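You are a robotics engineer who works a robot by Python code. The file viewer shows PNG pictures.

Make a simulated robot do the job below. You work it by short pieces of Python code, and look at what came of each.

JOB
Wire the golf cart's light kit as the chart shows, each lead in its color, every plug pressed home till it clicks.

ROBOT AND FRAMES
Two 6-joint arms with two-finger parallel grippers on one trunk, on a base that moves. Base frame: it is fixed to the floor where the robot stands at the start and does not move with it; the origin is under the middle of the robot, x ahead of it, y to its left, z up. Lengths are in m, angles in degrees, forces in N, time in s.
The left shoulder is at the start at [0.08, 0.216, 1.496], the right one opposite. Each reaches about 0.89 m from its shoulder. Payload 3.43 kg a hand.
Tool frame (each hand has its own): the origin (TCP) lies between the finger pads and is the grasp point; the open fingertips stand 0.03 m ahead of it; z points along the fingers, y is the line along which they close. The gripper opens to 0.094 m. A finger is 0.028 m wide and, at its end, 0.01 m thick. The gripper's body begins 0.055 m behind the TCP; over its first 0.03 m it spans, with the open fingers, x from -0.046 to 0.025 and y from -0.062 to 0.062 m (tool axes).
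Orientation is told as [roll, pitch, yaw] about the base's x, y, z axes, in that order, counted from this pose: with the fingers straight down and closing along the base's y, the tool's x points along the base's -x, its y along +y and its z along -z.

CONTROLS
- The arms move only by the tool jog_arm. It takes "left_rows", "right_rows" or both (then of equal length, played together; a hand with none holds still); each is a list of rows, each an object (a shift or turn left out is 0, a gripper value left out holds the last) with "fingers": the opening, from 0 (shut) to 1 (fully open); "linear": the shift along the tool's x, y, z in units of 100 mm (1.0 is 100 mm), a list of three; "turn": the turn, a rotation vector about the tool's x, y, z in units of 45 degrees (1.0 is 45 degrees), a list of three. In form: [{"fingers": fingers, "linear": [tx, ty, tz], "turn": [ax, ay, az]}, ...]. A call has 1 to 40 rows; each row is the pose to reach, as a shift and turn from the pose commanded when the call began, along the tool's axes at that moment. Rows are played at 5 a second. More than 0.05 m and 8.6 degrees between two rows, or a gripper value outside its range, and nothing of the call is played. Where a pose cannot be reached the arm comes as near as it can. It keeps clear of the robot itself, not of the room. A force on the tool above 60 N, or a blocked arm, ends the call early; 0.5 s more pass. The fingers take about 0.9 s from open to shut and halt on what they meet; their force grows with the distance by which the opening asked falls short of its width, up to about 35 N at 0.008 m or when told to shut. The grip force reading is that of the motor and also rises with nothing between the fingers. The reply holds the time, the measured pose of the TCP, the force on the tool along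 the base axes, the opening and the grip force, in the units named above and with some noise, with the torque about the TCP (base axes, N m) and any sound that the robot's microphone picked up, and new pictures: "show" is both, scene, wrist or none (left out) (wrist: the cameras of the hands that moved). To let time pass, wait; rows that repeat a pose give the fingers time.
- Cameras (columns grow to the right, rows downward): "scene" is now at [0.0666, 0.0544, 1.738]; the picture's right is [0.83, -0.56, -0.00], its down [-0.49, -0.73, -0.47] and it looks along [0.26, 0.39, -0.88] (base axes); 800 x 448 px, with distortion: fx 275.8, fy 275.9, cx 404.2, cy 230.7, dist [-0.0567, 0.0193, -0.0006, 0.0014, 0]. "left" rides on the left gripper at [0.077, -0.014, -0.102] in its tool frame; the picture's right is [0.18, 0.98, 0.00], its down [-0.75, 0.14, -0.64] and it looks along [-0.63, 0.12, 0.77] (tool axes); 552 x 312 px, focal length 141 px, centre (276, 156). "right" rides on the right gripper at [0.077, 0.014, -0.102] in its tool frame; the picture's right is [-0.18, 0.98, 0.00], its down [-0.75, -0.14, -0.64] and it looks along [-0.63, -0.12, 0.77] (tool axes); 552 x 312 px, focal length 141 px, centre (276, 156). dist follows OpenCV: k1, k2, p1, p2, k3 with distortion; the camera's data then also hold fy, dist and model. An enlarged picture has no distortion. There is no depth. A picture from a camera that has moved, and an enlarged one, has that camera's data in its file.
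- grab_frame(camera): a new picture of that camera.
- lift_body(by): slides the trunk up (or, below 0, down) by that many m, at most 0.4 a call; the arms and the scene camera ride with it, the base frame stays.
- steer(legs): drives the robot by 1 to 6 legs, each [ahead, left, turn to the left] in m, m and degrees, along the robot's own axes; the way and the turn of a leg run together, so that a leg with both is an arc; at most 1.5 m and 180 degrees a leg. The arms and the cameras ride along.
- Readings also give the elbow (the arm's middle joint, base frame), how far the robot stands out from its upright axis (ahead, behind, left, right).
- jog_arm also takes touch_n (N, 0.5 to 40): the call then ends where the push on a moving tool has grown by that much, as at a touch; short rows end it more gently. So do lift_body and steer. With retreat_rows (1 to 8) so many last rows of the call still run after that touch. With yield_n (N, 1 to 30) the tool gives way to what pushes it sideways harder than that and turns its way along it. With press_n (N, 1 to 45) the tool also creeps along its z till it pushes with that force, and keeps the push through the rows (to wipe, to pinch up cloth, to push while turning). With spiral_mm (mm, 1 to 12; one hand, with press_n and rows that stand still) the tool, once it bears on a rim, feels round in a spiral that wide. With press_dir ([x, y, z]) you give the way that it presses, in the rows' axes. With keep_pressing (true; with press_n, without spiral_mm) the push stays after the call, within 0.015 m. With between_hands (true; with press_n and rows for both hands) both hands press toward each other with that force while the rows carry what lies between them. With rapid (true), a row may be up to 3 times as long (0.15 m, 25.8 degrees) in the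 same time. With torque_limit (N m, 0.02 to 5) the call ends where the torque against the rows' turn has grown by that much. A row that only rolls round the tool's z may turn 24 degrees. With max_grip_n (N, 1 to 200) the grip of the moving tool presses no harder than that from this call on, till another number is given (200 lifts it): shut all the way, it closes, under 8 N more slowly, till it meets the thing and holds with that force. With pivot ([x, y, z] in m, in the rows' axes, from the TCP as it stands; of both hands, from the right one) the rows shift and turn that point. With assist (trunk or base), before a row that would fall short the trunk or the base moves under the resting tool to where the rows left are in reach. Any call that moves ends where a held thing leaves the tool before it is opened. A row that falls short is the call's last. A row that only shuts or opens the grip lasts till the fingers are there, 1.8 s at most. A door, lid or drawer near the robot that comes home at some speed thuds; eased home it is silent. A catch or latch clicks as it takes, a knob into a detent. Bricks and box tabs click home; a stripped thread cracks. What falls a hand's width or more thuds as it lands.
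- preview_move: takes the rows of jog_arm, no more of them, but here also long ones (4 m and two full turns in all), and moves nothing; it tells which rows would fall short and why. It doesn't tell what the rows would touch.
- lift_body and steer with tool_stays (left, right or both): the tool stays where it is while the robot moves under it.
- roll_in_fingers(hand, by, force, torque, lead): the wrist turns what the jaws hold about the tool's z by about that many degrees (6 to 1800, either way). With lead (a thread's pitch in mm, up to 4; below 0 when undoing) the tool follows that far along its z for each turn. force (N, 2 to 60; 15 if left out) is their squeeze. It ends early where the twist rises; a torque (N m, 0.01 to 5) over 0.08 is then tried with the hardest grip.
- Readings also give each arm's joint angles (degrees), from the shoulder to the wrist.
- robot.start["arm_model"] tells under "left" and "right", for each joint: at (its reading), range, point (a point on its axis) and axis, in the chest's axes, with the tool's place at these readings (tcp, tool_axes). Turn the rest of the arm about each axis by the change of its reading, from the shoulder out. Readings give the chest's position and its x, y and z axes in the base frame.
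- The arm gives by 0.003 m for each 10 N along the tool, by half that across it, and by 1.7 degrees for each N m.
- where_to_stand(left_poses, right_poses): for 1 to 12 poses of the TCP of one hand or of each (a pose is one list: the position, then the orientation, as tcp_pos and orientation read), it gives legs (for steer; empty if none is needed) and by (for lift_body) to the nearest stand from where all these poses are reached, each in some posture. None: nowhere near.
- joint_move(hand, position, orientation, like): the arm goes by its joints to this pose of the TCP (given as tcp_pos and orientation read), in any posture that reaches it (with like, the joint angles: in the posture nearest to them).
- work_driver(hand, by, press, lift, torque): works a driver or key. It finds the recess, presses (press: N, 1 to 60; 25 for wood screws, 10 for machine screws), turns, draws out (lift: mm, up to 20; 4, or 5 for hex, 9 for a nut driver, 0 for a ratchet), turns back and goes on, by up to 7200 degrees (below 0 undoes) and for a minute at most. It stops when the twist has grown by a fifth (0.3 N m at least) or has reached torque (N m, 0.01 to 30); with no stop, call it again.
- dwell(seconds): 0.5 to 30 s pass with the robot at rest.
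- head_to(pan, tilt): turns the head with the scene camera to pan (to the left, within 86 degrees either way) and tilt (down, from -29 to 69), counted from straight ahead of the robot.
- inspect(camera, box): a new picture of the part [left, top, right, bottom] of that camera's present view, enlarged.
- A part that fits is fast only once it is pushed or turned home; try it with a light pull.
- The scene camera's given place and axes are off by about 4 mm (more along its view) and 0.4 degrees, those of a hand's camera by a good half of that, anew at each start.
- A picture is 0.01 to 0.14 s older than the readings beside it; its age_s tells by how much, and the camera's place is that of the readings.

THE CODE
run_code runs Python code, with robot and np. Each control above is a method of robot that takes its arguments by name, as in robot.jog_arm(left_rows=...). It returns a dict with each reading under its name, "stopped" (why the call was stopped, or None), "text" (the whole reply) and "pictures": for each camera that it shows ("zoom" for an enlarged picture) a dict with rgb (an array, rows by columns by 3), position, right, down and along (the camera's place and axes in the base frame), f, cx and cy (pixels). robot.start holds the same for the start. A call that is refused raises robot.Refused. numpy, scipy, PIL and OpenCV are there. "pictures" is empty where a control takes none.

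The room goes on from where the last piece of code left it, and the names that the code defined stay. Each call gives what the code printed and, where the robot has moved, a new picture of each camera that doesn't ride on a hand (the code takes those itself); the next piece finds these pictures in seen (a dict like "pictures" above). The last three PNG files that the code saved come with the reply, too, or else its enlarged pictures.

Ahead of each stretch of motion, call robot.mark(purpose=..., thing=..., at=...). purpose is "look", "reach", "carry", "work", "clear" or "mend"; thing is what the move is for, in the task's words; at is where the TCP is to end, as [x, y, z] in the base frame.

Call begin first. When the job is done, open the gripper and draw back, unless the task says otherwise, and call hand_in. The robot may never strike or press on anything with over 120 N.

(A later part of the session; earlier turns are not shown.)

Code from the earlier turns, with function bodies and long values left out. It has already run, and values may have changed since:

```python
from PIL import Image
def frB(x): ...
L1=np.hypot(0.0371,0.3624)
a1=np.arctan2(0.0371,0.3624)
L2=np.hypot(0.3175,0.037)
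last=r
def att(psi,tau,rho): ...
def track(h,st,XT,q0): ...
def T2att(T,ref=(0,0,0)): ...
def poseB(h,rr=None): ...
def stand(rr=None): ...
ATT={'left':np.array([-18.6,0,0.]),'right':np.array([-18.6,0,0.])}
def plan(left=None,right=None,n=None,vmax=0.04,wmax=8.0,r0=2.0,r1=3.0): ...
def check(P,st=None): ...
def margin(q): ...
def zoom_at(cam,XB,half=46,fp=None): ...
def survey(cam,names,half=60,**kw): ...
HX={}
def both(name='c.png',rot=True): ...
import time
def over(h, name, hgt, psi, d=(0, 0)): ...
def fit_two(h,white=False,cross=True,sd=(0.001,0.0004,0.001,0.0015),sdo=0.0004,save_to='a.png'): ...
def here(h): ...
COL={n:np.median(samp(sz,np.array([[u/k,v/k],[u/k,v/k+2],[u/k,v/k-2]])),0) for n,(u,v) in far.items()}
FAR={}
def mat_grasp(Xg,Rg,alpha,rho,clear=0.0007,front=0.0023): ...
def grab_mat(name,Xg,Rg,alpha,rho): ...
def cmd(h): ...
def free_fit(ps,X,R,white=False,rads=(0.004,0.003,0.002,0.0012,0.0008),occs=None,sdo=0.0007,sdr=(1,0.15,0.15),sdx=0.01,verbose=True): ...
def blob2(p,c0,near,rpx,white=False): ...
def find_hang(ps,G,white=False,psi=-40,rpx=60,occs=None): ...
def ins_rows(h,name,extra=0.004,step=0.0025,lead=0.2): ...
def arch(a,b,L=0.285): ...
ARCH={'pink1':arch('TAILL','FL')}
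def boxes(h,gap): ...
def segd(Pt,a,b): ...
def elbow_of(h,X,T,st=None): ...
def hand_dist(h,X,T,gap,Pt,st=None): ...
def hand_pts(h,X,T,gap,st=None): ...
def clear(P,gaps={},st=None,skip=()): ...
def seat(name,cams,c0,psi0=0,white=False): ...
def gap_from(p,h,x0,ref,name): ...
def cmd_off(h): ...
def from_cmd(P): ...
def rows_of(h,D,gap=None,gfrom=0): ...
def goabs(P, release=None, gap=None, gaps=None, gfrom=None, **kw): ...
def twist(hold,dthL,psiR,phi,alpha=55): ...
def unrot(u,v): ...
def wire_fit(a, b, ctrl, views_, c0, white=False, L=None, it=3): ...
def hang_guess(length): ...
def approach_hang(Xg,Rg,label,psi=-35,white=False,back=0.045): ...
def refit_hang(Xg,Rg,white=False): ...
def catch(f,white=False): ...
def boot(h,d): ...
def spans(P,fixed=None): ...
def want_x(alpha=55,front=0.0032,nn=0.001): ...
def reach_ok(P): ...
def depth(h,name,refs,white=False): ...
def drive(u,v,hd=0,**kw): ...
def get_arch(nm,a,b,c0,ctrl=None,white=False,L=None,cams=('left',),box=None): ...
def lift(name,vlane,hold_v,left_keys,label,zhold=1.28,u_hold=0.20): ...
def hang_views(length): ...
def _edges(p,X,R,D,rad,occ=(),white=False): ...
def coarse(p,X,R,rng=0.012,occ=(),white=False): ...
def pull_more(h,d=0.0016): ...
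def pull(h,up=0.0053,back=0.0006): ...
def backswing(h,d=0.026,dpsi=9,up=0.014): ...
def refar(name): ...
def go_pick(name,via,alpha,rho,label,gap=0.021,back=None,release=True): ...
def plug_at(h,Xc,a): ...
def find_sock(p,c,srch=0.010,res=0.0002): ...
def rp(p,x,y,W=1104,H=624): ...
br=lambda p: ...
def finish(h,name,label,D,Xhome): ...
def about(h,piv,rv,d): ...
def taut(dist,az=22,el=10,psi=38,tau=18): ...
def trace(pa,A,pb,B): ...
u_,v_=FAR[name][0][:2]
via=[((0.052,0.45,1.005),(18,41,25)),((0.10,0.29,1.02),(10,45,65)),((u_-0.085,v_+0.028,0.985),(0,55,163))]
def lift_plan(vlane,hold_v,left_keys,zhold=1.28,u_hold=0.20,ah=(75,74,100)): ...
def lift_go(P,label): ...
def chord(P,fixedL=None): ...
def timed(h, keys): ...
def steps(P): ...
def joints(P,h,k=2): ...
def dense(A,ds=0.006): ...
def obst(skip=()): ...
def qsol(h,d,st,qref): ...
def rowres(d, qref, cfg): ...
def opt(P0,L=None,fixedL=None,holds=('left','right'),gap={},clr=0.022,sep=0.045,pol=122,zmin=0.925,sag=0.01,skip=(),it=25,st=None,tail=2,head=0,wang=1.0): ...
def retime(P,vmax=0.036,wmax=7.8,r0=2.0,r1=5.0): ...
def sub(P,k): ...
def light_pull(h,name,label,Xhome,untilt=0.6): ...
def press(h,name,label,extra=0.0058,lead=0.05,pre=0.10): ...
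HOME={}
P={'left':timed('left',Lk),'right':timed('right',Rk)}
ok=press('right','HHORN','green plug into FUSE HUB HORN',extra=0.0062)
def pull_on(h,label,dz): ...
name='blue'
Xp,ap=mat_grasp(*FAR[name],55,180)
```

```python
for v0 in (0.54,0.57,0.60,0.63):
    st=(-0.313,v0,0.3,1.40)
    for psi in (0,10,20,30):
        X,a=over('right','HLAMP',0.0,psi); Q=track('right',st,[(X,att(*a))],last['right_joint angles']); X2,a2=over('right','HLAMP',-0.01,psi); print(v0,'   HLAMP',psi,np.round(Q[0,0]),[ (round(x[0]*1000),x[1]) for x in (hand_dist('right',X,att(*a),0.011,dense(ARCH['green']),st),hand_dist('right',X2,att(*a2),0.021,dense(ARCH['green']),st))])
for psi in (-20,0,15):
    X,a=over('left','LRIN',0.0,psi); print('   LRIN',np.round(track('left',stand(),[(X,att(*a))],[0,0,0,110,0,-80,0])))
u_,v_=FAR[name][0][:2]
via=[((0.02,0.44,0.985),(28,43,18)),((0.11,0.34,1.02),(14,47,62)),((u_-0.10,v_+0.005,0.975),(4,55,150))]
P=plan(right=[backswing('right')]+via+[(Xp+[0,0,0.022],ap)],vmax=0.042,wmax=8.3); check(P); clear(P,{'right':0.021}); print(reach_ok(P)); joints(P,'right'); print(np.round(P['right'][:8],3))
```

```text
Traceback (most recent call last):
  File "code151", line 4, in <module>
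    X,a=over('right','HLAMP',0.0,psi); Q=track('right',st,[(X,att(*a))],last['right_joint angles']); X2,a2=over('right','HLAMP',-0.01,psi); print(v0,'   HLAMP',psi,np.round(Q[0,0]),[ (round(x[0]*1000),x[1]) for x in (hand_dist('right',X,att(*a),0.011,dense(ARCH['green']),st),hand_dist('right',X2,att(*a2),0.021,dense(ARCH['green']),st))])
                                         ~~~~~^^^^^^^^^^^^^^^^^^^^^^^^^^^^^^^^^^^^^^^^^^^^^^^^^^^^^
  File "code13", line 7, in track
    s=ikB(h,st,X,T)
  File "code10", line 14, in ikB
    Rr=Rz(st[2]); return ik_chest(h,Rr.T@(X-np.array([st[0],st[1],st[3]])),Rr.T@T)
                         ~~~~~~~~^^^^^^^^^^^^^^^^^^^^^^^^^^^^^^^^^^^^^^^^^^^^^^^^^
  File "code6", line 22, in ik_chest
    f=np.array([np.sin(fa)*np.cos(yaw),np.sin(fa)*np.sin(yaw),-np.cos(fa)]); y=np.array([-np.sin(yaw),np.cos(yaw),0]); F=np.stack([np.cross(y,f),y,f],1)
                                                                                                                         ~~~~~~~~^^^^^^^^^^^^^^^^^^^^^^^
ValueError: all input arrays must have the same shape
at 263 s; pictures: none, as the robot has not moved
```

```python
a2=np.arctan2(0.037,0.3175)
import dis,types
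def gl(co):
    s={i.argval for i in dis.get_instructions(co) if i.opname=='LOAD_GLOBAL'}
    for c in co.co_consts:
        if isinstance(c,types.CodeType): s|=gl(c)
    return s
use={}
for k_,v in list(globals().items()):
    if isinstance(v,types.FunctionType) and v.__module__==survey.__module__:
        for n_ in gl(v.__code__):
            if n_ in globals() and not callable(globals()[n_]) and not isinstance(globals()[n_],types.ModuleType): use.setdefault(n_,[]).append(k_)
print({k_:v[:3] for k_,v in use.items()}); print(a1,a2,L1,L2)
def _t():
  for v0 in (0.54,0.57,0.60,0.63):
    st=(-0.313,v0,0.3,1.40)
    for psi in (0,10,20,30):
        X,a=over('right','HLAMP',0.0,psi); Q=track('right',st,[(X,att(*a))],last['right_joint angles']); X2,aa=over('right','HLAMP',-0.01,psi); print(v0,'   HLAMP',psi,np.round(Q[0,0]),[ (round(x[0]*1000),x[1]) for x in (hand_dist('right',X,att(*a),0.011,dense(ARCH['green']),st),hand_dist('right',X2,att(*aa),0.021,dense(ARCH['green']),st))])
  for psi in (-20,0,15):
    X,a=over('left','LRIN',0.0,psi); print('   LRIN',np.round(track('left',stand(),[(X,att(*a))],[0,0,0,110,0,-80,0])))
_t()
u_,v_=FAR[name][0][:2]
via=[((0.02,0.44,0.985),(28,43,18)),((0.11,0.34,1.02),(14,47,62)),((u_-0.10,v_+0.005,0.975),(4,55,150))]
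P=plan(right=[backswing('right')]+via+[(Xp+[0,0,0.022],ap)],vmax=0.042,wmax=8.3); check(P); clear(P,{'right':0.021}); print(reach_ok(P)); joints(P,'right'); print(np.round(P['right'][:8],3))
```

```text
{'AM': ['fk_chest'], 'R0': ['ori2R', 'R2ori', 'att'], 'C0': ['toB', 'frB'], 'RB': ['toB', 'frB', 'poseB'], 'L1': ['ik_chest'], 'a2': ['ik_chest'], 'a1': ['ik_chest'], 'L2': ['ik_chest'], 'PW': ['tool_from_plug'], 'PL': ['tool_from_plug', 'want_x', 'report'], 'LIM': ['margin'], 'sdv': ['res'], 'EE': ['res'], 'x0': ['res'], 'last': ['pose', 'stand', 'check'], 'ez': ['ins_pose', 'upright', 'perp'], 'eu': ['ins_pose', 'upright', 'square_to'], 'TH': ['stand'], 'ATT': ['curve', 'brief', 'upd'], 'REF': ['rows_of', 'goabs'], 'robot': ['prev', 'upd', 'go'], 'LOG': ['upd', 'full', 'zoom'], 'CH': ['go', 'ch_reset', 'cmd'], 'PICS': ['zoom'], 'CAL': ['cpose', 'bundle', 'localize'], 'RI': ['find_sock', '_find_sock'], 'RO': ['find_sock', '_find_sock'], 'SK': ['harvest', 'survey', 'bundle'], 'OBS': ['harvest', 'bundle', 'localize'], 'USED': ['harvest', 'press', 'finish'], 'FOBS': ['bundle'], 'FC': ['bundle'], 'POSESD': ['bundle'], 'STANDT': ['bundle'], '_c': ['parts'], '_s': ['parts'], '_k': ['parts', '_edges'], 'CUR': ['edges', 'hang_fit', 'find_hang'], 'DIM': ['draw', 'unpack', 'fit_mat'], 'OQ': ['unpack'], 'qL': ['unpack'], 'pL': ['unpack'], 'keys': ['unpack'], 'qR': ['unpack'], 'zp2': ['unpack'], 'pR': ['unpack'], 'ZT': ['fit_mat', 'fit_mat_z'], 'MOUNT': ['hand_of', 'retie'], 'fs': ['track_plug'], 'TIP': ['over', 'tip_of', 'ins_rows'], 'HX': ['over', 'fit_two', 'tip_of'], 'LOC': ['localize', 'fix', 'unfix'], 'HOME': ['press', 'pull_on'], 'FAR': ['look_mat', 'go_pick', 'refar'], 'ARCH': ['clear', 'get_arch', 'obst'], 'COL': ['go_pick', 'refar'], 'name': ['hang_views'], 'B0': ['taut'],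 'SC': ['opt']}
0.102017668956726 0.11601215357810868 0.36429407077250103 0.31964863522311493
0.54    HLAMP 0 -64.0 [(12, 'fingers'), (7, 'fingers')]
0.54    HLAMP 10 -61.0 [(10, 'fingers'), (4, 'fingers')]
0.54    HLAMP 20 -57.0 [(8, 'fingers'), (3, 'fingers')]
0.54    HLAMP 30 -51.0 [(5, 'fingers'), (0, 'fingers')]
0.57    HLAMP 0 -61.0 [(12, 'fingers'), (7, 'fingers')]
0.57    HLAMP 10 -57.0 [(10, 'fingers'), (4, 'fingers')]
0.57    HLAMP 20 -53.0 [(8, 'fingers'), (3, 'fingers')]
0.57    HLAMP 30 -46.0 [(5, 'fingers'), (0, 'fingers')]
0.6    HLAMP 0 -57.0 [(12, 'fingers'), (7, 'fingers')]
0.6    HLAMP 10 -53.0 [(10, 'fingers'), (4, 'fingers')]
0.6    HLAMP 20 -47.0 [(8, 'fingers'), (3, 'fingers')]
0.6    HLAMP 30 -40.0 [(5, 'fingers'), (0, 'fingers')]
0.63    HLAMP 0 -53.0 [(12, 'fingers'), (7, 'fingers')]
0.63    HLAMP 10 -48.0 [(10, 'fingers'), (4, 'fingers')]
0.63    HLAMP 20 -41.0 [(8, 'fingers'), (3, 'fingers')]
0.63    HLAMP 30 -33.0 [(5, 'fingers'), (0, 'fingers')]
   LRIN [[ 26. -14.   0. 121.  25. -82. -44.]]
   LRIN [[ 17. -18.   0. 125.  10. -72. -17.]]
   LRIN [[  8. -19.   0. 125.  -4. -71.   7.]]
right 30 rows; margin 5.0 max step 9.0 end [  7.  24.   0.  61.  11. -31. 166.]
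   right to green 3 mm tips row 0 | end 231 forearm
   hands apart 156 mm body row 0
every row is in reach
True
[[-50 -19   0 124 -10 -69  17]
 [-44 -26   0 133  -4 -69  10]
 [-38 -30   0 138  -6 -66  21]
 [-30 -32   0 141  -4 -65  30]
 [-20 -30   0 142   0 -67  37]
 [-11 -26   0 141   4 -69  45]
 [ -5 -22   0 138   7 -70  56]
 [  1 -17   0 134  10 -69  67]
 [  5 -11   0 128  12 -67  79]
 [  8  -6   0 120  14 -64  92]
 [  9   0   0 111  15 -59 106]
 [ 10   6   0 102  15 -55 121]
 [  9  11   0  92  13 -50 138]
 [  8  17   0  77  12 -41 154]
 [  7  23   0  64  12 -32 164]]
[[ 0.016  0.534  0.927 34.81  36.821  0.163]
 [ 0.003  0.522  0.937 40.921 36.821  0.163]
 [ 0.006  0.494  0.956 37.916 38.398  3.862]
 [ 0.01   0.474  0.967 34.251 40.211  8.504]
 [ 0.015  0.456  0.977 30.742 41.864 13.378]
 [ 0.021  0.438  0.986 27.643 43.12  18.745]
 [ 0.03   0.42   0.994 25.013 43.931 24.625]
 [ 0.041  0.404  1.001 22.592 44.579 30.72 ]]
at 263 s; pictures: scene
```

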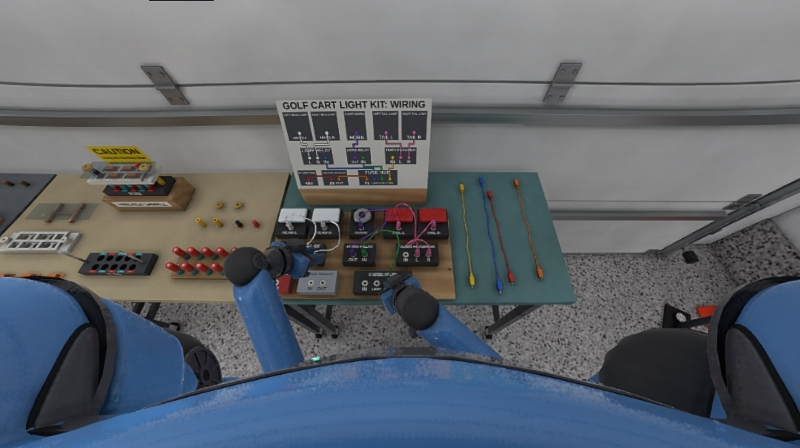

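```python
AL=55; RHO=180
Xg,Rg=go_pick(name,via,AL,RHO,'blue lead, far plug',back=backswing('right'),release=True)
```

```text
[0.4251 0.2253 0.8794] [  0.2595  55.     180.    ]
right 30 rows; margin 5.0 max step 9.0 end [  7.  24.   0.  61.  11. -31. 166.]
   right to green 3 mm tips row 0 | end 231 forearm
   hands apart 156 mm body row 0
every row is in reach
t 270.2 stopped None stand [-0.3143  0.5002  0.3009  1.3992]
  left [0.0747 0.7462 0.9997] [-29.6  34.    0.3] F [ 0.5  0.6 -0.1] gap 0.0242 0.1 q [22.5, -16.1, 0.0, 136.3, 26.5, -96.9, -43.9]
  right [0.4238 0.2255 0.903 ] [  0.3  55.2 179.9] F [-0.  -0.6 -0.9] gap 0.0215 0.1 q [7.2, 23.3, 0.0, 62.1, 11.5, -30.9, 165.8]
  > right joints allow a turn about the tool's z of: [0.0, -340.0]
   right measured - commanded mm [-1.1  0.1  1.3] deg [-0.07 -0.17  0.1 ] 11
plug [0.4481 0.2257 0.3052] n 94 rms 0.95
at 270 s; pictures: scene, a.png
```

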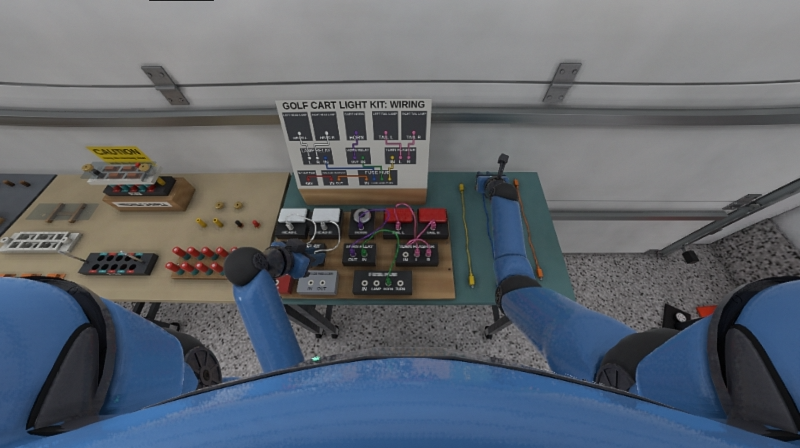

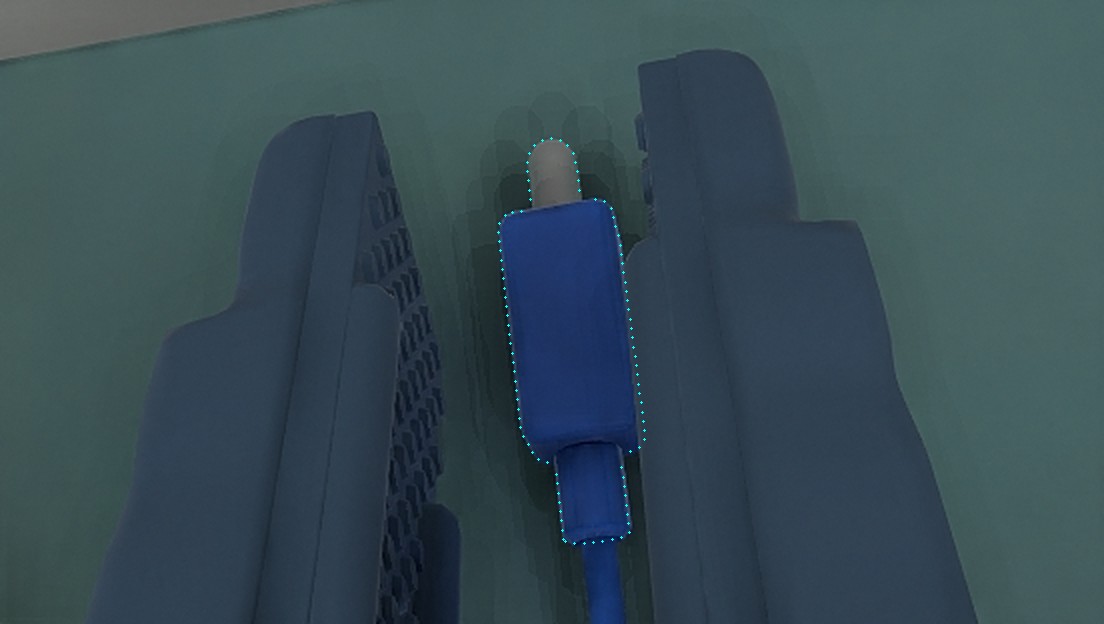

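```python
print(grab_mat(name,Xg,Rg,AL,RHO))
def lift_right(vlane,hold_v,zhold,u_hold=0.20,ah=(73,75,100)):
    X=here('right'); return [(X[:3]+[-0.007,0,0.055],X[3:]+[0,0,-2]),((0.265,vlane+0.022,1.135+0.5*(zhold-1.28)),(42,69,127)),((0.235,vlane+0.045+0.25*max(0,hold_v-vlane-0.1),zhold-0.045),(62,75,108)),((u_hold,hold_v,zhold),ah)]
Rk=lift_right(0.225,0.285,1.335)
Lk=[((0.09,0.70,1.06),(-30,45,0)),((0.11,0.58,1.10),(-35,50,0)),((0.12,0.46,1.09),(-40,48,0)),((0.14,0.37,1.03),(-43,38,0)),((0.15,0.335,1.0),(-44,35,0))]
P0=plan(left=Lk,right=Rk,vmax=0.032,r1=6); check(P0); clear(P0,{'left':0.044}); joints(P0,'right',3); print(reach_ok(P0))
```

```text
t 271.8 stopped None stand [-0.3151  0.5005  0.3009  1.4009]
  left [0.0743 0.7463 0.9999] [-29.5  34.    0.3] F [0.5 0.3 0.2] gap 0.0242 0.0 q [22.5, -16.1, 0.0, 136.3, 26.5, -96.9, -43.9]
  right [0.4261 0.2255 0.8781] [  0.3  55.4 179.8] F [-1.   0.2  1.6] gap 0.0215 0.2 q [7.2, 25.3, 0.0, 54.3, 14.0, -25.2, 163.0]
  > right joints allow a turn about the tool's z of: [10.0, -330.0]
   right measured - commanded mm [-0.9  0.  -0.2] deg [-0.25 -0.52  0.17] 12
off mm [ 0.2 -0.1 -1.3]
t 272.6 stopped None stand [-0.3148  0.5     0.2936  1.4008]
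  left [0.0744 0.746  0.9999] [-29.5  34.    0.3] F [-0.3  0.3  1.3] gap 0.0242 0.1 q [22.5, -16.1, 0.0, 136.3, 26.5, -96.9, -43.9]
  right [0.4263 0.2238 0.8787] [  0.3  55.  180.1] F [ 0.1 -0.4  3.7] gap 0.0112 35.2 q [7.3, 25.4, 0.0, 54.5, 14.0, -25.8, 163.2]
  > right joints allow a turn about the tool's z of: [10.0, -330.0]
   right measured - commanded mm [-0.6 -1.7  0.4] deg [ 0.04 -0.11  0.04] 13
in hand [-5.64  0.04 29.84 55.16] from [-6.    0.   30.75 55.01] n 52 rms 0.77
right plug front clear of fingertips mm 1.35 tip edge middle at n 4.54
True
left 23 rows; margin 0.9 max step 5.6 end [-45.  14.   0. 102.  -0. -82.   1.]
right 23 rows; margin 6.8 max step 9.9 end [  27.   35.    0.  117.   91. -108.   71.]
   hands apart 137 mm body row 22
[[   7   25    0   57   13  -28  164]
 [   8   19    0   80   12  -45  159]
 [  13   14    0   98   27  -58  131]
 [  19   11    0  109   42  -70  105]
 [  24   13    0  115   56  -84   86]
 [  27   21    0  117   70  -95   76]
 [  27   31    0  116   83 -104   72]
 [  27   35    0  117   91 -108   71]]
every row is in reach
True
at 273 s; pictures: scene, a.png
```

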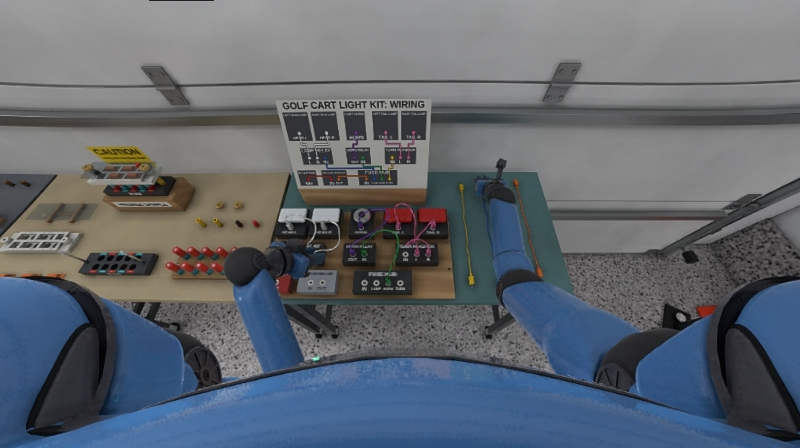

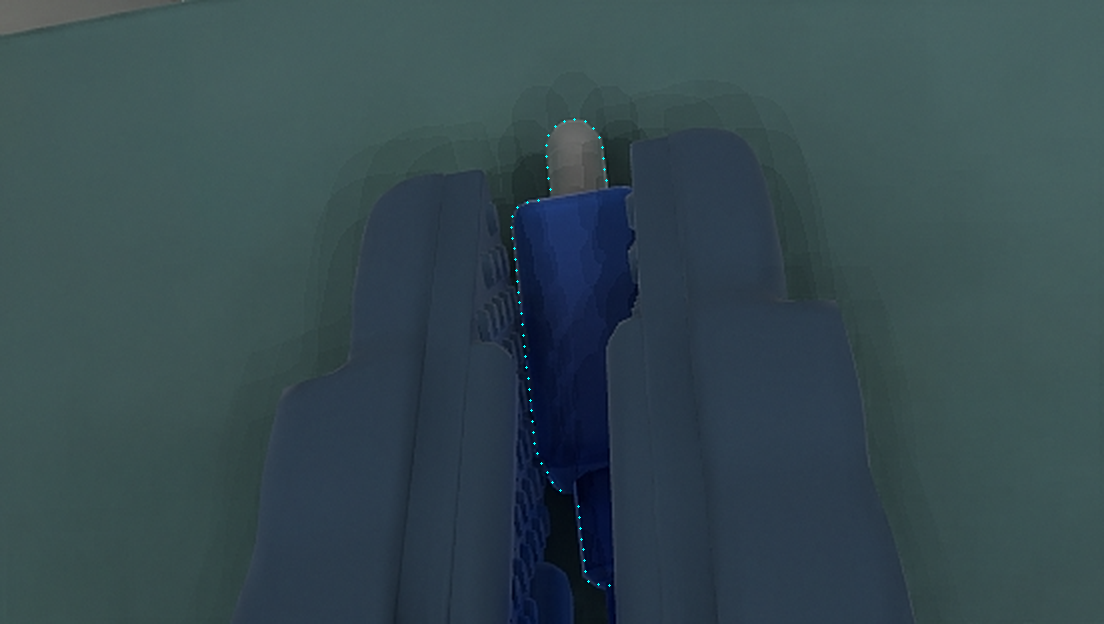

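```python
Lk=[((0.115,0.69,1.055),(-30,43,0)),((0.13,0.58,1.095),(-35,48,0)),((0.135,0.46,1.09),(-40,47,0)),((0.145,0.375,1.035),(-43,38,0)),((0.152,0.34,1.0),(-44,35,0))]
P=plan(left=Lk,right=Rk,vmax=0.032,r1=6); check(P); clear(P,{'left':0.044})
lift_go(P,'blue lead')
G,ps=hang_views(0.40)
```

```text
left 23 rows; margin 4.9 max step 4.9 end [-44.  14.   0. 103.  -0. -82.   0.]
right 23 rows; margin 6.8 max step 9.9 end [  27.   35.    0.  117.   91. -108.   71.]
   hands apart 142 mm body row 22
every row is in reach
t 277.7 stopped None stand [-0.3137  0.4978  0.3063  1.4006]
  left [0.1525 0.3399 0.9982] [-44.   34.9  -0.1] F [-0.7 -0.3 -0.5] gap 0.0439 0.0 q [-44.4, 13.7, 0.0, 103.0, 0.0, -81.7, 0.1]
  right [0.1981 0.2831 1.334 ] [73.1 75.  99.9] F [-0.  -0.3  0.1] gap 0.0112 34.8 q [27.3, 34.9, 0.0, 117.3, 91.7, -107.9, 70.9]
  > left joints allow a turn about the tool's z of: [170.0, -170.0]
  > right joints allow a turn about the tool's z of: [100.0, -240.0]
   left measured - commanded mm [ 0.4 -0.1 -1.5] deg [0.02 0.07 0.02] 11
   right measured - commanded mm [-1.6 -1.7 -0.9] deg [-0.03 -0.12  0.14] 14
guess [0.2314 0.2468 0.9718]
at 280 s; pictures: scene, a.png
```

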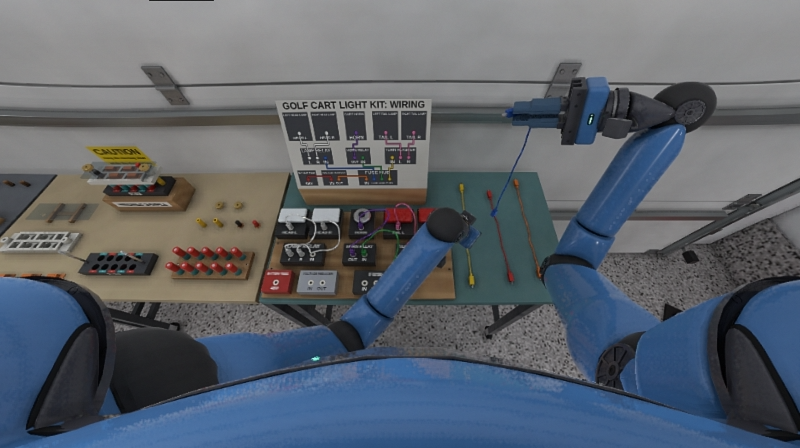

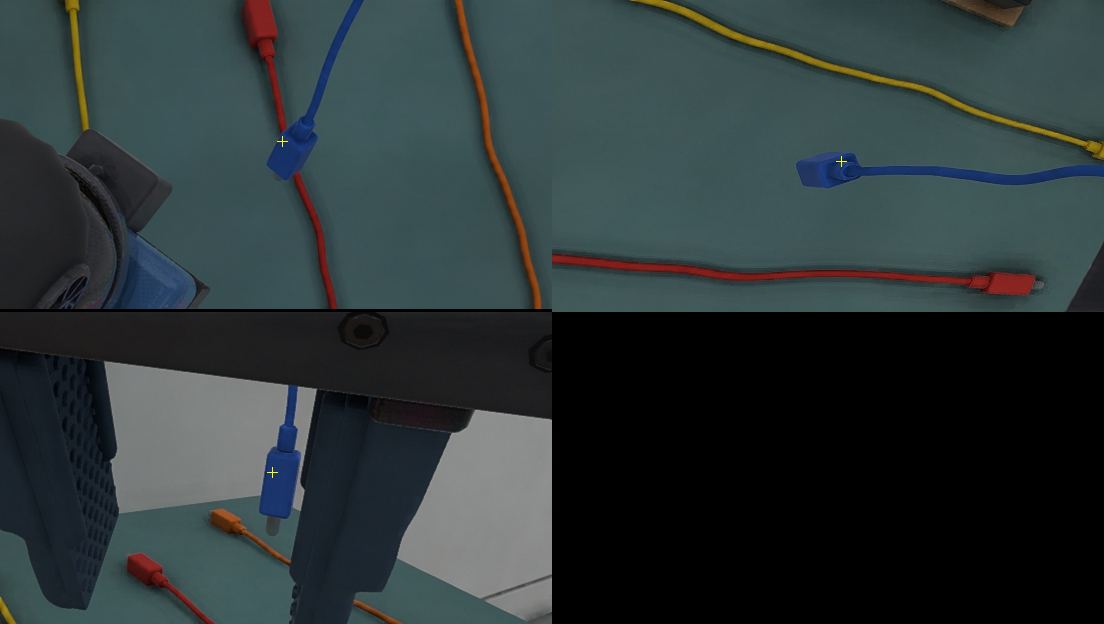

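```python
G,ps=hang_views(0.40)
Xg,Rg=find_hang(ps,G,rpx=60)
assert np.linalg.norm(Xg-G)<0.02
f=approach_hang(Xg,Rg,'blue lead, hanging plug',psi=-40)
```

```text
guess [0.2314 0.2468 0.9718]
blob [0.2328 0.244  0.9683] [0.4 0.3 0.2]
plug [0.2336 0.2433 0.9668] axis [ 0.023  0.006 -1.   ] face -47.6 n [69, 68, 101] rms 0.22 off [ 1.3 -0.2 -0.1  0.3]
plug [0.2336 0.2433 0.9668] axis [ 0.023  0.006 -1.   ] face -47.6 n [69, 68, 101] rms 0.22 off [ 1.2 -0.2 -0.1  0.3]
plug [0.233  0.2436 0.9677] axis [ 0.024  0.003 -1.   ] face -46.3 n [69, 66, 102] rms 0.27 off [ 0.9 -0.   0.1 -0.3]
[0.2207 0.2566 0.9897] [-45.8896  35.6534   2.1034]
left 6 rows; margin 34.1 max step 6.8 end [-45.  30.   0.  77.   1. -70.  -3.]
   hands apart 123 mm forearm row 5
t 282.4 stopped None stand [-0.3137  0.4978  0.3063  1.4006]
  left [0.22   0.2571 0.9898] [-45.8  35.6   2.1] F [-0.  -0.3  0.3] gap 0.0439 0.1 q [-45.3, 29.5, 0.0, 76.9, 0.5, -70.8, -2.9]
  right [0.1983 0.2832 1.3336] [73.1 75.  99.9] F [-0.1 -0.2 -0.7] gap 0.0112 35.0 q [27.3, 34.8, 0.0, 117.3, 91.6, -107.9, 70.9]
  > left joints allow a turn about the tool's z of: [170.0, -170.0]
   left measured - commanded mm [-0.7  0.4  0.1] deg [0.06 0.03 0.07] 12
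plug [0.2363 0.2442 0.9666] axis [ 0.033  0.01  -0.999] face -48.4 n [100] rms 0.5 off []
plug in tool mm [-3.1  2.8 30.8] slant 55.3
at 282 s; pictures: scene, b.png, a.png
```

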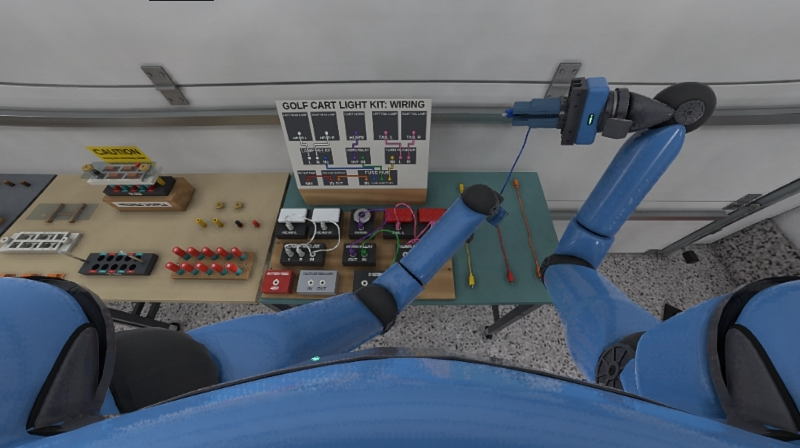

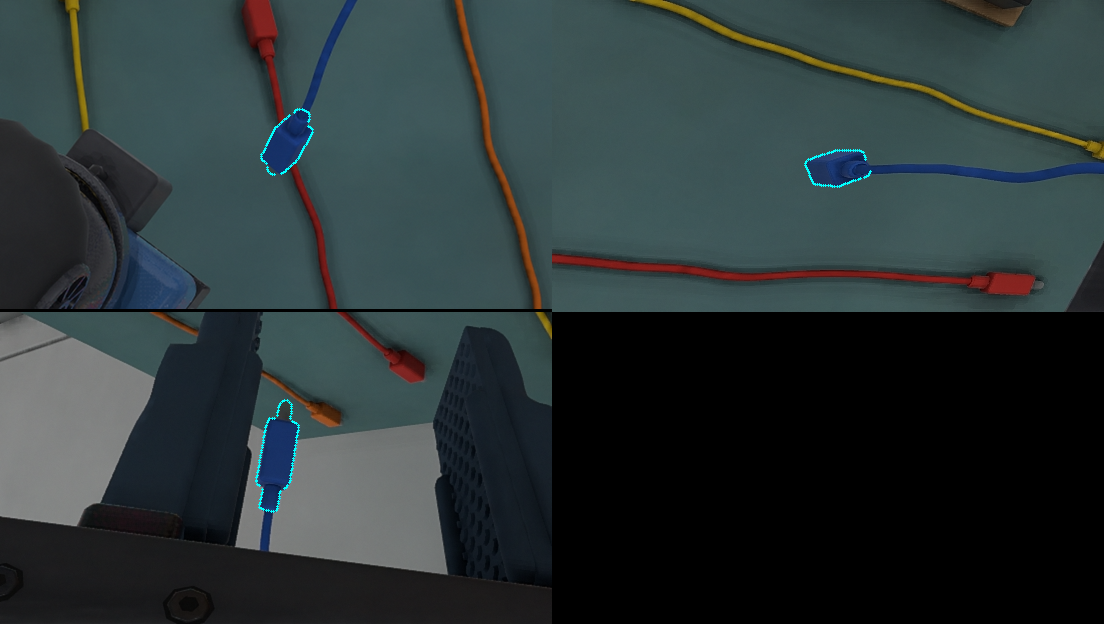

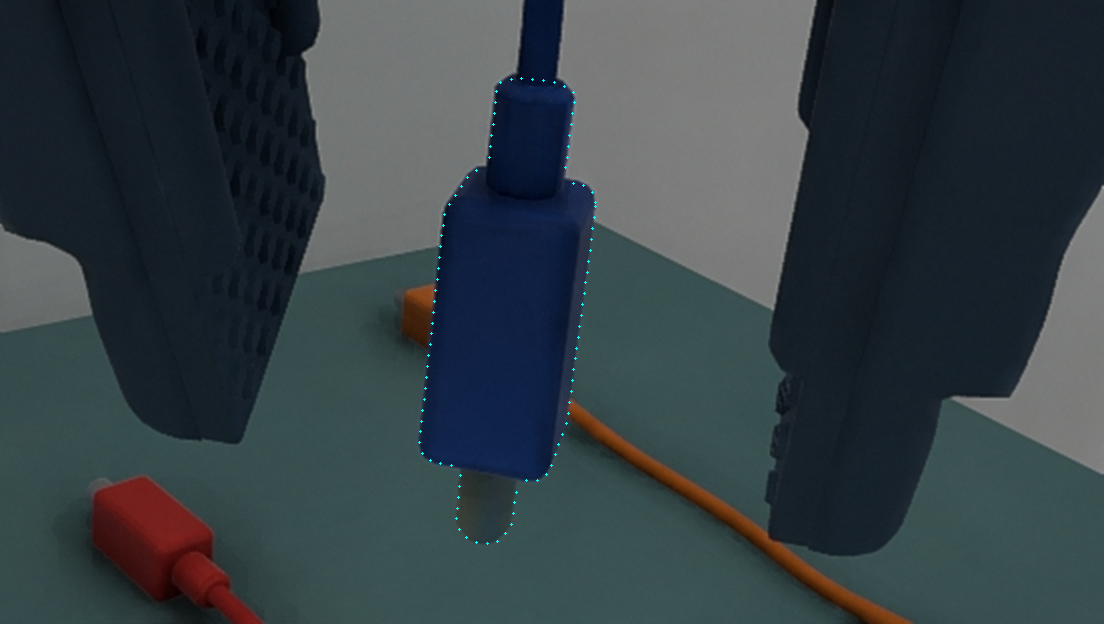

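```python
print(catch(f)); print(np.round(HX['left']*1000,2))
S='LRIN'
Lk=[(5,(0.26,0.36,1.06),(-36,41,0)),(10,(0.22,0.52,1.125),(-25,44,0)),(14,(0.15,0.66,1.09),(-13,42,0)),(18,(0.095,0.76,1.01),(-3,37,0)),(20,*over('left',S,0.030,0,(-0.030,-0.003))),(22,*over('left',S,0.012,0,(-0.022,0)))]
Rk=[(6,(0.09,0.275,1.20),(60,72,72)),(11,(0.055,0.32,1.10),(53,54,34)),(16,(0.015,0.41,1.02),(48,42,8)),(22,*over('right',(0.002,0.505,0.925),0.0,44))]
P0={'left':timed('left',Lk),'right':timed('right',Rk)}; check(P0); chord(P0)
t0=time.time(); Po=opt(P0,L=(0.285,0.33),tail=3,sag=0.05,it=10); print(time.time()-t0)
P=retime(Po); check(P); clear(P); chord(P); steps(P); print(reach_ok(P)); print(np.round(np.c_[P['left'],P['right']],3))
```

```text
t 283.3 stopped None stand [-0.3138  0.498   0.3009  1.4006]
  left [0.2229 0.2572 0.9896] [-45.9  35.4   2. ] F [ 0.6 -0.6 -0.3] gap 0.0113 35.3 q [-45.1, 30.0, 0.0, 76.0, 0.7, -70.5, -3.2]
  right [0.1982 0.2833 1.3338] [73.1 75.  99.9] F [-0.5 -0.6 -0.3] gap 0.0112 35.2 q [27.3, 34.8, 0.0, 117.3, 91.6, -107.9, 70.9]
  > left joints allow a turn about the tool's z of: [170.0, -170.0]
   left measured - commanded mm [-1.1  0.1  0.3] deg [0.09 0.17 0.04] 13
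in hand [-2.12  0.3  29.2  55.02] from [-1.66  0.   29.37 55.15] n 27 rms 0.49
left plug front clear of fingertips mm 2.81 tip edge middle at n 1.28
True
[-2.12  0.3  29.2  55.02]
left 22 rows; margin 4.6 max step 6.6 end [ 18. -21.   0. 129.  11. -75. -18.]
right 22 rows; margin 0.5 max step 10.3 end [-43. -26.   0. 137.   1. -76.  -1.]
   chord (mm, from boot axis, azimuth +left) [(321, 91, -70), (292, 95, -66), (264, 101, -59), (243, 108, -50), (232, 116, -40), (227, 123, -29), (226, 129, -15), (230, 129, 2), (239, 123, 14), (252, 116, 21), (266, 110, 25), (281, 105, 28), (291, 101, 29), (299, 97, 28), (305, 94, 28), (312, 93, 28), (316, 93, 29), (315, 93, 29), (312, 93, 29), (306, 94, 28), (301, 94, 26), (301, 95, 25)]
opt cost 38.6 worst [0.0, 0.1, 0.0, 0.0, 0.0, 0.0, 0.0, 0.0, 0.0, 0.1, 0.1, 0.0, 0.0, 0.3, 0.0, 0.0, 0.0, 0.0, 0.0, 0.0, 0.1, 0.1, 0.0, 0.4]
30.360474586486816
left 23 rows; margin 5.9 max step 6.0 end [ 18. -21.   0. 129.  11. -75. -18.]
right 23 rows; margin 5.9 max step 13.4 end [-43. -26.   0. 137.   1. -76.  -1.]
   left to pink1 24 mm camera row 5 | end 243 body
   left to whiteB 22 mm tips row 22 | end 22 tips
   hands apart 80 mm forearm row 2
   chord (mm, from boot axis, azimuth +left) [(331, 91, -71), (311, 95, -67), (294, 102, -60), (286, 108, -53), (284, 114, -44), (284, 119, -35), (284, 122, -25), (284, 122, -16), (285, 121, -8), (285, 119, -2), (285, 117, 1), (285, 114, 4), (287, 112, 6), (291, 111, 7), (294, 109, 9), (298, 108, 11), (301, 105, 15), (304, 101, 20), (306, 98, 24), (307, 95, 27), (304, 94, 28), (300, 94, 26), (301, 95, 25)]
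   left path 0.69 steps mm [12, 27, 35, 35, 35, 35, 35, 35, 35, 35, 35, 35, 35, 35, 35, 35, 35, 35, 32, 25, 18, 11, 4] deg [1, 3, 3, 3, 3, 3, 2, 2, 2, 2, 2, 2, 2, 2, 2, 3, 3, 3, 2, 2, 1, 0, 0]
   right path 0.507 steps mm [12, 27, 34, 33, 33, 33, 32, 29, 23, 20, 19, 19, 20, 21, 22, 23, 24, 22, 19, 15, 13, 10, 2] deg [2, 4, 6, 6, 6, 6, 6, 7, 7, 7, 7, 6, 6, 5, 5, 4, 5, 6, 6, 5, 3, 1, 0]
every row is in reach
True
[[  0.229   0.267   0.993 -44.979  35.593   1.701   0.189   0.283   1.326  72.235  75.02   97.916]
 [  0.242   0.29    1.002 -42.845  35.937   1.039   0.168   0.282   1.31   70.293  75.013  93.511]
 [  0.258   0.319   1.013 -40.106  36.352   0.216   0.142   0.282   1.288  67.905  74.919  87.802]
 [  0.273   0.349   1.025 -37.362  36.747  -0.543   0.118   0.283   1.265  65.71   74.651  81.941]
 [  0.284   0.379   1.038 -34.656  37.17   -1.169   0.097   0.286   1.24   63.812  74.103  75.883]
 [  0.29    0.411   1.051 -32.144  37.773  -1.513   0.079   0.291   1.213  62.361  73.157  69.646]
 [  0.29    0.444   1.064 -29.827  38.473  -1.586   0.066   0.299   1.184  61.516  71.721  63.275]
 [  0.283   0.476   1.076 -27.635  39.042  -1.508   0.058   0.308   1.158  61.525  69.744  56.922]
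 [  0.27    0.507   1.085 -25.563  39.376  -1.359   0.052   0.318   1.138  62.123  67.342  50.765]
 [  0.254   0.538   1.091 -23.547  39.486  -1.182   0.047   0.328   1.121  63.085  64.858  44.838]
 [  0.234   0.567   1.095 -21.527  39.4    -0.995   0.043   0.34    1.107  64.192  62.552  39.123]
 [  0.213   0.595   1.096 -19.464  39.146  -0.808   0.038   0.353   1.094  65.188  60.659  33.616]
 [  0.192   0.623   1.094 -17.32   38.749  -0.633   0.032   0.368   1.081  65.756  59.357  28.319]
 [  0.17    0.65    1.089 -15.058  38.229  -0.478   0.025   0.383   1.067  65.699  58.498  23.252]
 [  0.15    0.677   1.08  -12.657  37.614  -0.348   0.017   0.398   1.053  64.894  57.561  18.456]
 [  0.131   0.702   1.065 -10.107  36.913  -0.247   0.011   0.415   1.037  62.938  55.682  14.049]
 [  0.115   0.726   1.045  -7.45   36.227  -0.17    0.006   0.431   1.02   59.565  52.269  10.177]
 [  0.101   0.747   1.021  -4.736  35.694  -0.102   0.001   0.445   1.005  55.024  47.469   6.76 ]
 [  0.09    0.764   0.997  -2.359  35.306  -0.05   -0.004   0.459   0.992  50.261  42.262   4.   ]
 [  0.084   0.776   0.976  -0.651  35.064  -0.015  -0.007   0.469   0.983  46.388  37.953   2.044]
 [  0.084   0.782   0.959   0.088  34.965   0.002  -0.01    0.48    0.975  44.309  35.479   0.763]
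 [  0.089   0.784   0.949  -0.028  34.98   -0.001  -0.013   0.488   0.97   44.15   35.047   0.154]
 [  0.091   0.784   0.946   0.     34.976  -0.     -0.014   0.49    0.969  44.     34.838   0.   ]]
at 283 s; pictures: scene, b.png
```

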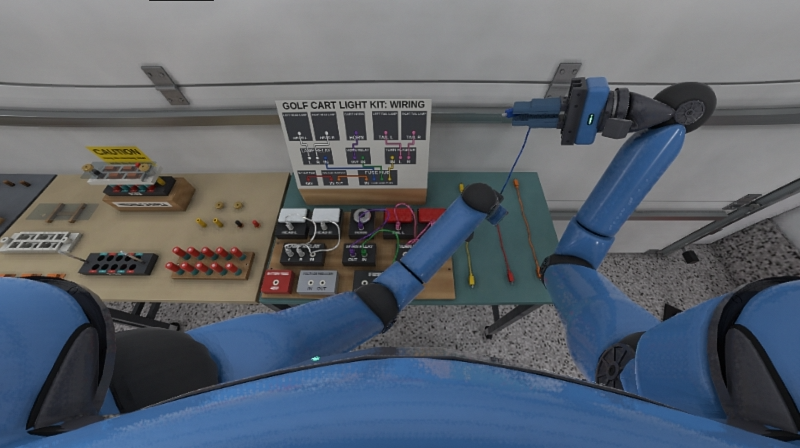

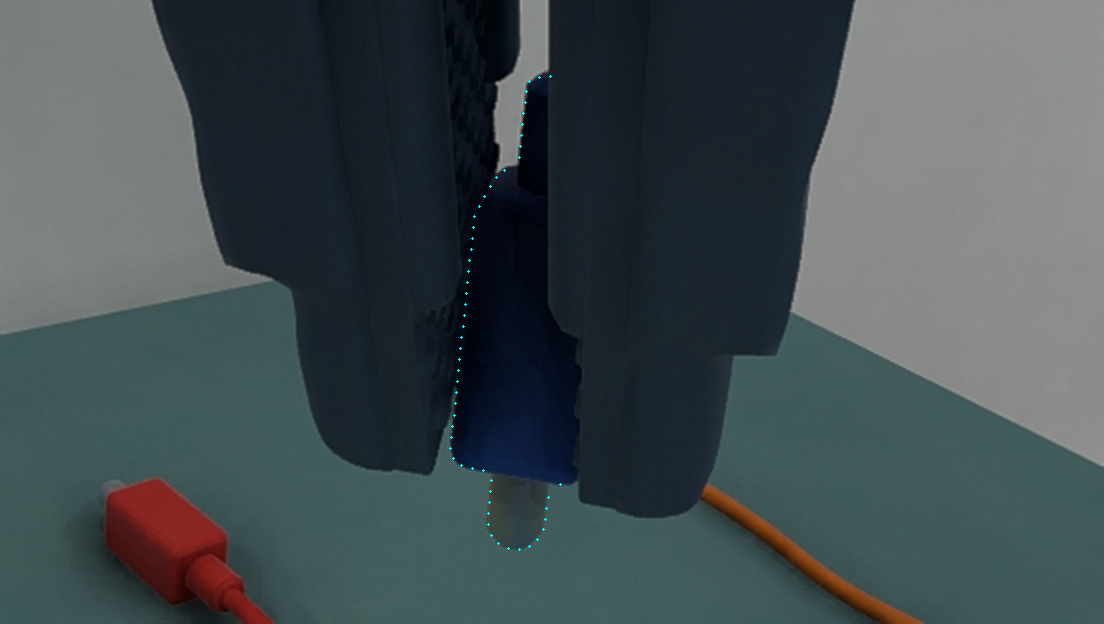

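```python
ARCH['chart']=np.array([[0.322,v,z] for v in np.arange(0.38,0.62,0.012) for z in np.arange(0.98,1.16,0.012)])
Po=opt(Po,L=(0.275,0.33),tail=3,sag=0.05,it=8,pol=125); del ARCH['chart']
P=retime(Po); check(P); clear(P); chord(P); steps(P); print(np.round(np.c_[P['left'],P['right']],3)); assert reach_ok(P)
```

```text
opt cost 34.7 worst [0.0, 0.0, 0.0, 0.0, 0.0, 0.0, 0.1, 0.0, 0.0, 0.1, 0.1, 0.0, 0.0, 0.1, 0.0, 0.0, 0.0, 0.0, 0.0, 0.0, 0.1, 0.1, 0.0, 0.3]
left 22 rows; margin 6.2 max step 5.5 end [ 18. -21.   0. 129.  11. -75. -18.]
right 22 rows; margin 5.9 max step 13.9 end [-43. -26.   0. 137.   1. -76.  -1.]
   left to pink1 22 mm fingers row 8 | end 243 body
   left to whiteB 22 mm tips row 21 | end 22 tips
   hands apart 82 mm forearm row 2
   chord (mm, from boot axis, azimuth +left) [(331, 91, -72), (311, 96, -70), (291, 103, -65), (280, 110, -59), (275, 117, -52), (274, 121, -44), (275, 124, -35), (275, 125, -27), (275, 125, -20), (275, 124, -13), (275, 123, -8), (275, 121, -4), (276, 119, 1), (278, 117, 5), (282, 114, 10), (288, 109, 16), (295, 104, 21), (301, 99, 25), (306, 95, 28), (305, 94, 28), (300, 94, 26), (301, 95, 25)]
   left path 0.654 steps mm [12, 27, 35, 35, 35, 35, 35, 35, 35, 35, 35, 35, 35, 35, 35, 35, 35, 32, 25, 18, 11, 4] deg [1, 2, 3, 3, 3, 3, 3, 3, 3, 3, 3, 3, 2, 2, 3, 3, 3, 2, 2, 1, 0, 0]
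   right path 0.494 steps mm [12, 26, 33, 32, 32, 31, 30, 28, 25, 23, 22, 22, 24, 24, 25, 25, 23, 19, 15, 13, 10, 2] deg [2, 5, 6, 6, 6, 6, 6, 6, 6, 6, 6, 6, 5, 5, 5, 6, 7, 7, 5, 3, 1, 0]
[[  0.227   0.268   0.993 -44.96   35.722   1.948   0.19    0.284   1.326  72.448  74.944  97.545]
 [  0.235   0.293   1.    -42.786  36.357   1.835   0.171   0.286   1.309  70.984  74.774  92.327]
 [  0.245   0.326   1.009 -39.995  37.14    1.686   0.147   0.289   1.286  69.207  74.517  85.687]
 [  0.255   0.358   1.018 -37.183  37.875   1.527   0.124   0.293   1.264  67.628  74.185  79.098]
 [  0.262   0.391   1.027 -34.343  38.542   1.358   0.103   0.298   1.241  66.367  73.741  72.575]
 [  0.266   0.424   1.037 -31.479  39.134   1.185   0.085   0.305   1.217  65.574  73.134  66.129]
 [  0.266   0.458   1.048 -28.624  39.634   1.02    0.07    0.315   1.192  65.414  72.281  59.796]
 [  0.259   0.49    1.059 -25.84   40.005   0.865   0.058   0.325   1.169  65.829  71.038  53.656]
 [  0.248   0.522   1.067 -23.18   40.224   0.722   0.049   0.336   1.148  66.581  69.394  47.774]
 [  0.233   0.553   1.073 -20.612  40.301   0.606   0.043   0.348   1.13   67.362  67.73   42.139]
 [  0.214   0.583   1.076 -18.104  40.243   0.524   0.037   0.362   1.114  67.915  66.018  36.698]
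 [  0.193   0.611   1.076 -15.656  40.05    0.457   0.031   0.376   1.097  67.981  64.386  31.471]
 [  0.171   0.638   1.073 -13.255  39.713   0.392   0.024   0.39    1.08   67.299  62.802  26.454]
 [  0.15    0.665   1.066 -10.884  39.221   0.315   0.017   0.405   1.062  65.868  60.871  21.668]
 [  0.13    0.691   1.055  -8.508  38.568   0.234   0.01    0.42    1.044  63.492  58.106  17.048]
 [  0.113   0.717   1.038  -6.136  37.729   0.158   0.006   0.435   1.024  59.875  53.958  12.643]
 [  0.098   0.741   1.017  -3.828  36.779   0.092   0.001   0.448   1.007  55.175  48.52    8.463]
 [  0.088   0.761   0.995  -1.868  35.892   0.041  -0.004   0.46    0.993  50.293  42.753   4.898]
 [  0.084   0.775   0.975  -0.504  35.231   0.009  -0.007   0.47    0.983  46.379  38.072   2.299]
 [  0.084   0.783   0.959   0.064  34.944  -0.001  -0.01    0.48    0.975  44.319  35.472   0.729]
 [  0.089   0.784   0.949  -0.02   34.987   0.     -0.013   0.488   0.97   44.145  35.047   0.162]
 [  0.091   0.784   0.946   0.     34.976   0.     -0.014   0.49    0.969  44.     34.838   0.   ]]
every row is in reach
at 283 s; pictures: scene
```

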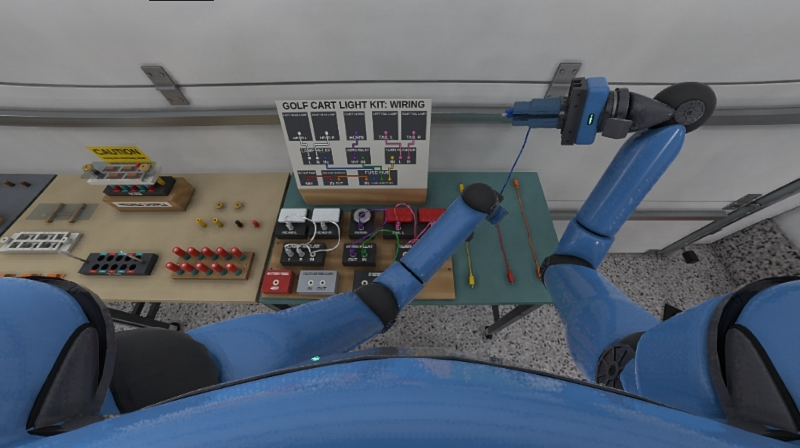

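```python
n=len(P['left']); w=np.interp(np.arange(n),[1,6,12,18],[0,1,1,0]); w=w*w*(3-2*w); wr=np.interp(np.arange(n),[5,10,14,19],[0,1,1,0]); wr=wr*wr*(3-2*wr)
Pb={'left':P['left']+w[:,None]*np.array([0,0,0.03,0,3,0]),'right':P['right']+wr[:,None]*np.array([0.004,0,0.018,0,3,0])}
Pb=retime(Pb); check(Pb); clear(Pb); chord(Pb); steps(Pb); assert reach_ok(Pb)
robot.mark(purpose='carry',thing='blue lead to LAMP RELAY IN',at=frB(Pb['left'][-1,:3]).tolist())
goabs(Pb)
both()
s_=zoom_at('scene',np.array([0.09,0.63,0.97]),70); Image.fromarray(s_['rgb']).save('b.png')
```

```text
left 23 rows; margin 3.6 max step 5.3 end [ 18. -21.   0. 129.  11. -75. -18.]
right 23 rows; margin 4.7 max step 13.1 end [-43. -26.   0. 137.   1. -76.  -1.]
   left to whiteB 22 mm tips row 22 | end 22 tips
   hands apart 81 mm forearm row 2
   chord (mm, from boot axis, azimuth +left) [(331, 91, -72), (311, 96, -70), (289, 103, -65), (272, 110, -59), (261, 115, -51), (257, 120, -42), (258, 122, -33), (263, 123, -25), (267, 124, -19), (270, 124, -15), (271, 124, -10), (271, 122, -5), (273, 121, 0), (275, 119, 4), (279, 117, 8), (284, 115, 13), (289, 111, 18), (296, 105, 22), (302, 100, 26), (306, 96, 28), (304, 94, 28), (300, 95, 26), (301, 95, 25)]
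   left path 0.682 steps mm [12, 27, 35, 35, 35, 35, 35, 35, 35, 35, 35, 35, 35, 35, 35, 35, 35, 35, 31, 23, 18, 11, 4] deg [1, 2, 3, 3, 3, 3, 3, 3, 3, 3, 3, 3, 2, 2, 3, 3, 3, 3, 2, 1, 1, 0, 0]
   right path 0.493 steps mm [11, 26, 32, 30, 29, 28, 28, 25, 21, 19, 20, 22, 23, 24, 23, 23, 23, 23, 20, 16, 15, 10, 2] deg [2, 5, 6, 6, 6, 6, 6, 6, 6, 6, 6, 6, 5, 5, 5, 5, 6, 7, 7, 5, 3, 1, 0]
every row is in reach
t 288.4 stopped None stand [-0.314   0.4983  0.3063  1.4006]
  left [0.0923 0.7843 0.9459] [-0.5 34.8 -0.2] F [0.2 0.8 0. ] gap 0.0113 35.0 q [18.3, -20.3, 0.0, 129.0, 11.1, -75.6, -18.4]
  right [-0.0133  0.4884  0.9679] [43.5 34.8 -0.3] F [0.  0.7 0.1] gap 0.0112 35.2 q [-42.5, -26.4, 0.0, 137.0, 0.4, -75.7, -0.9]
  > left joints allow a turn about the tool's z of: [150.0, -190.0]
  > right joints allow a turn about the tool's z of: [170.0, -170.0]
   left measured - commanded mm [ 0.8  0.1 -0. ] deg [-0.11  0.15 -0.25] 14
   right measured - commanded mm [ 0.2 -1.5 -0.8] deg [-0.12 -0.08 -0.26] 15
at 288 s; pictures: scene, c.png, b.png
```

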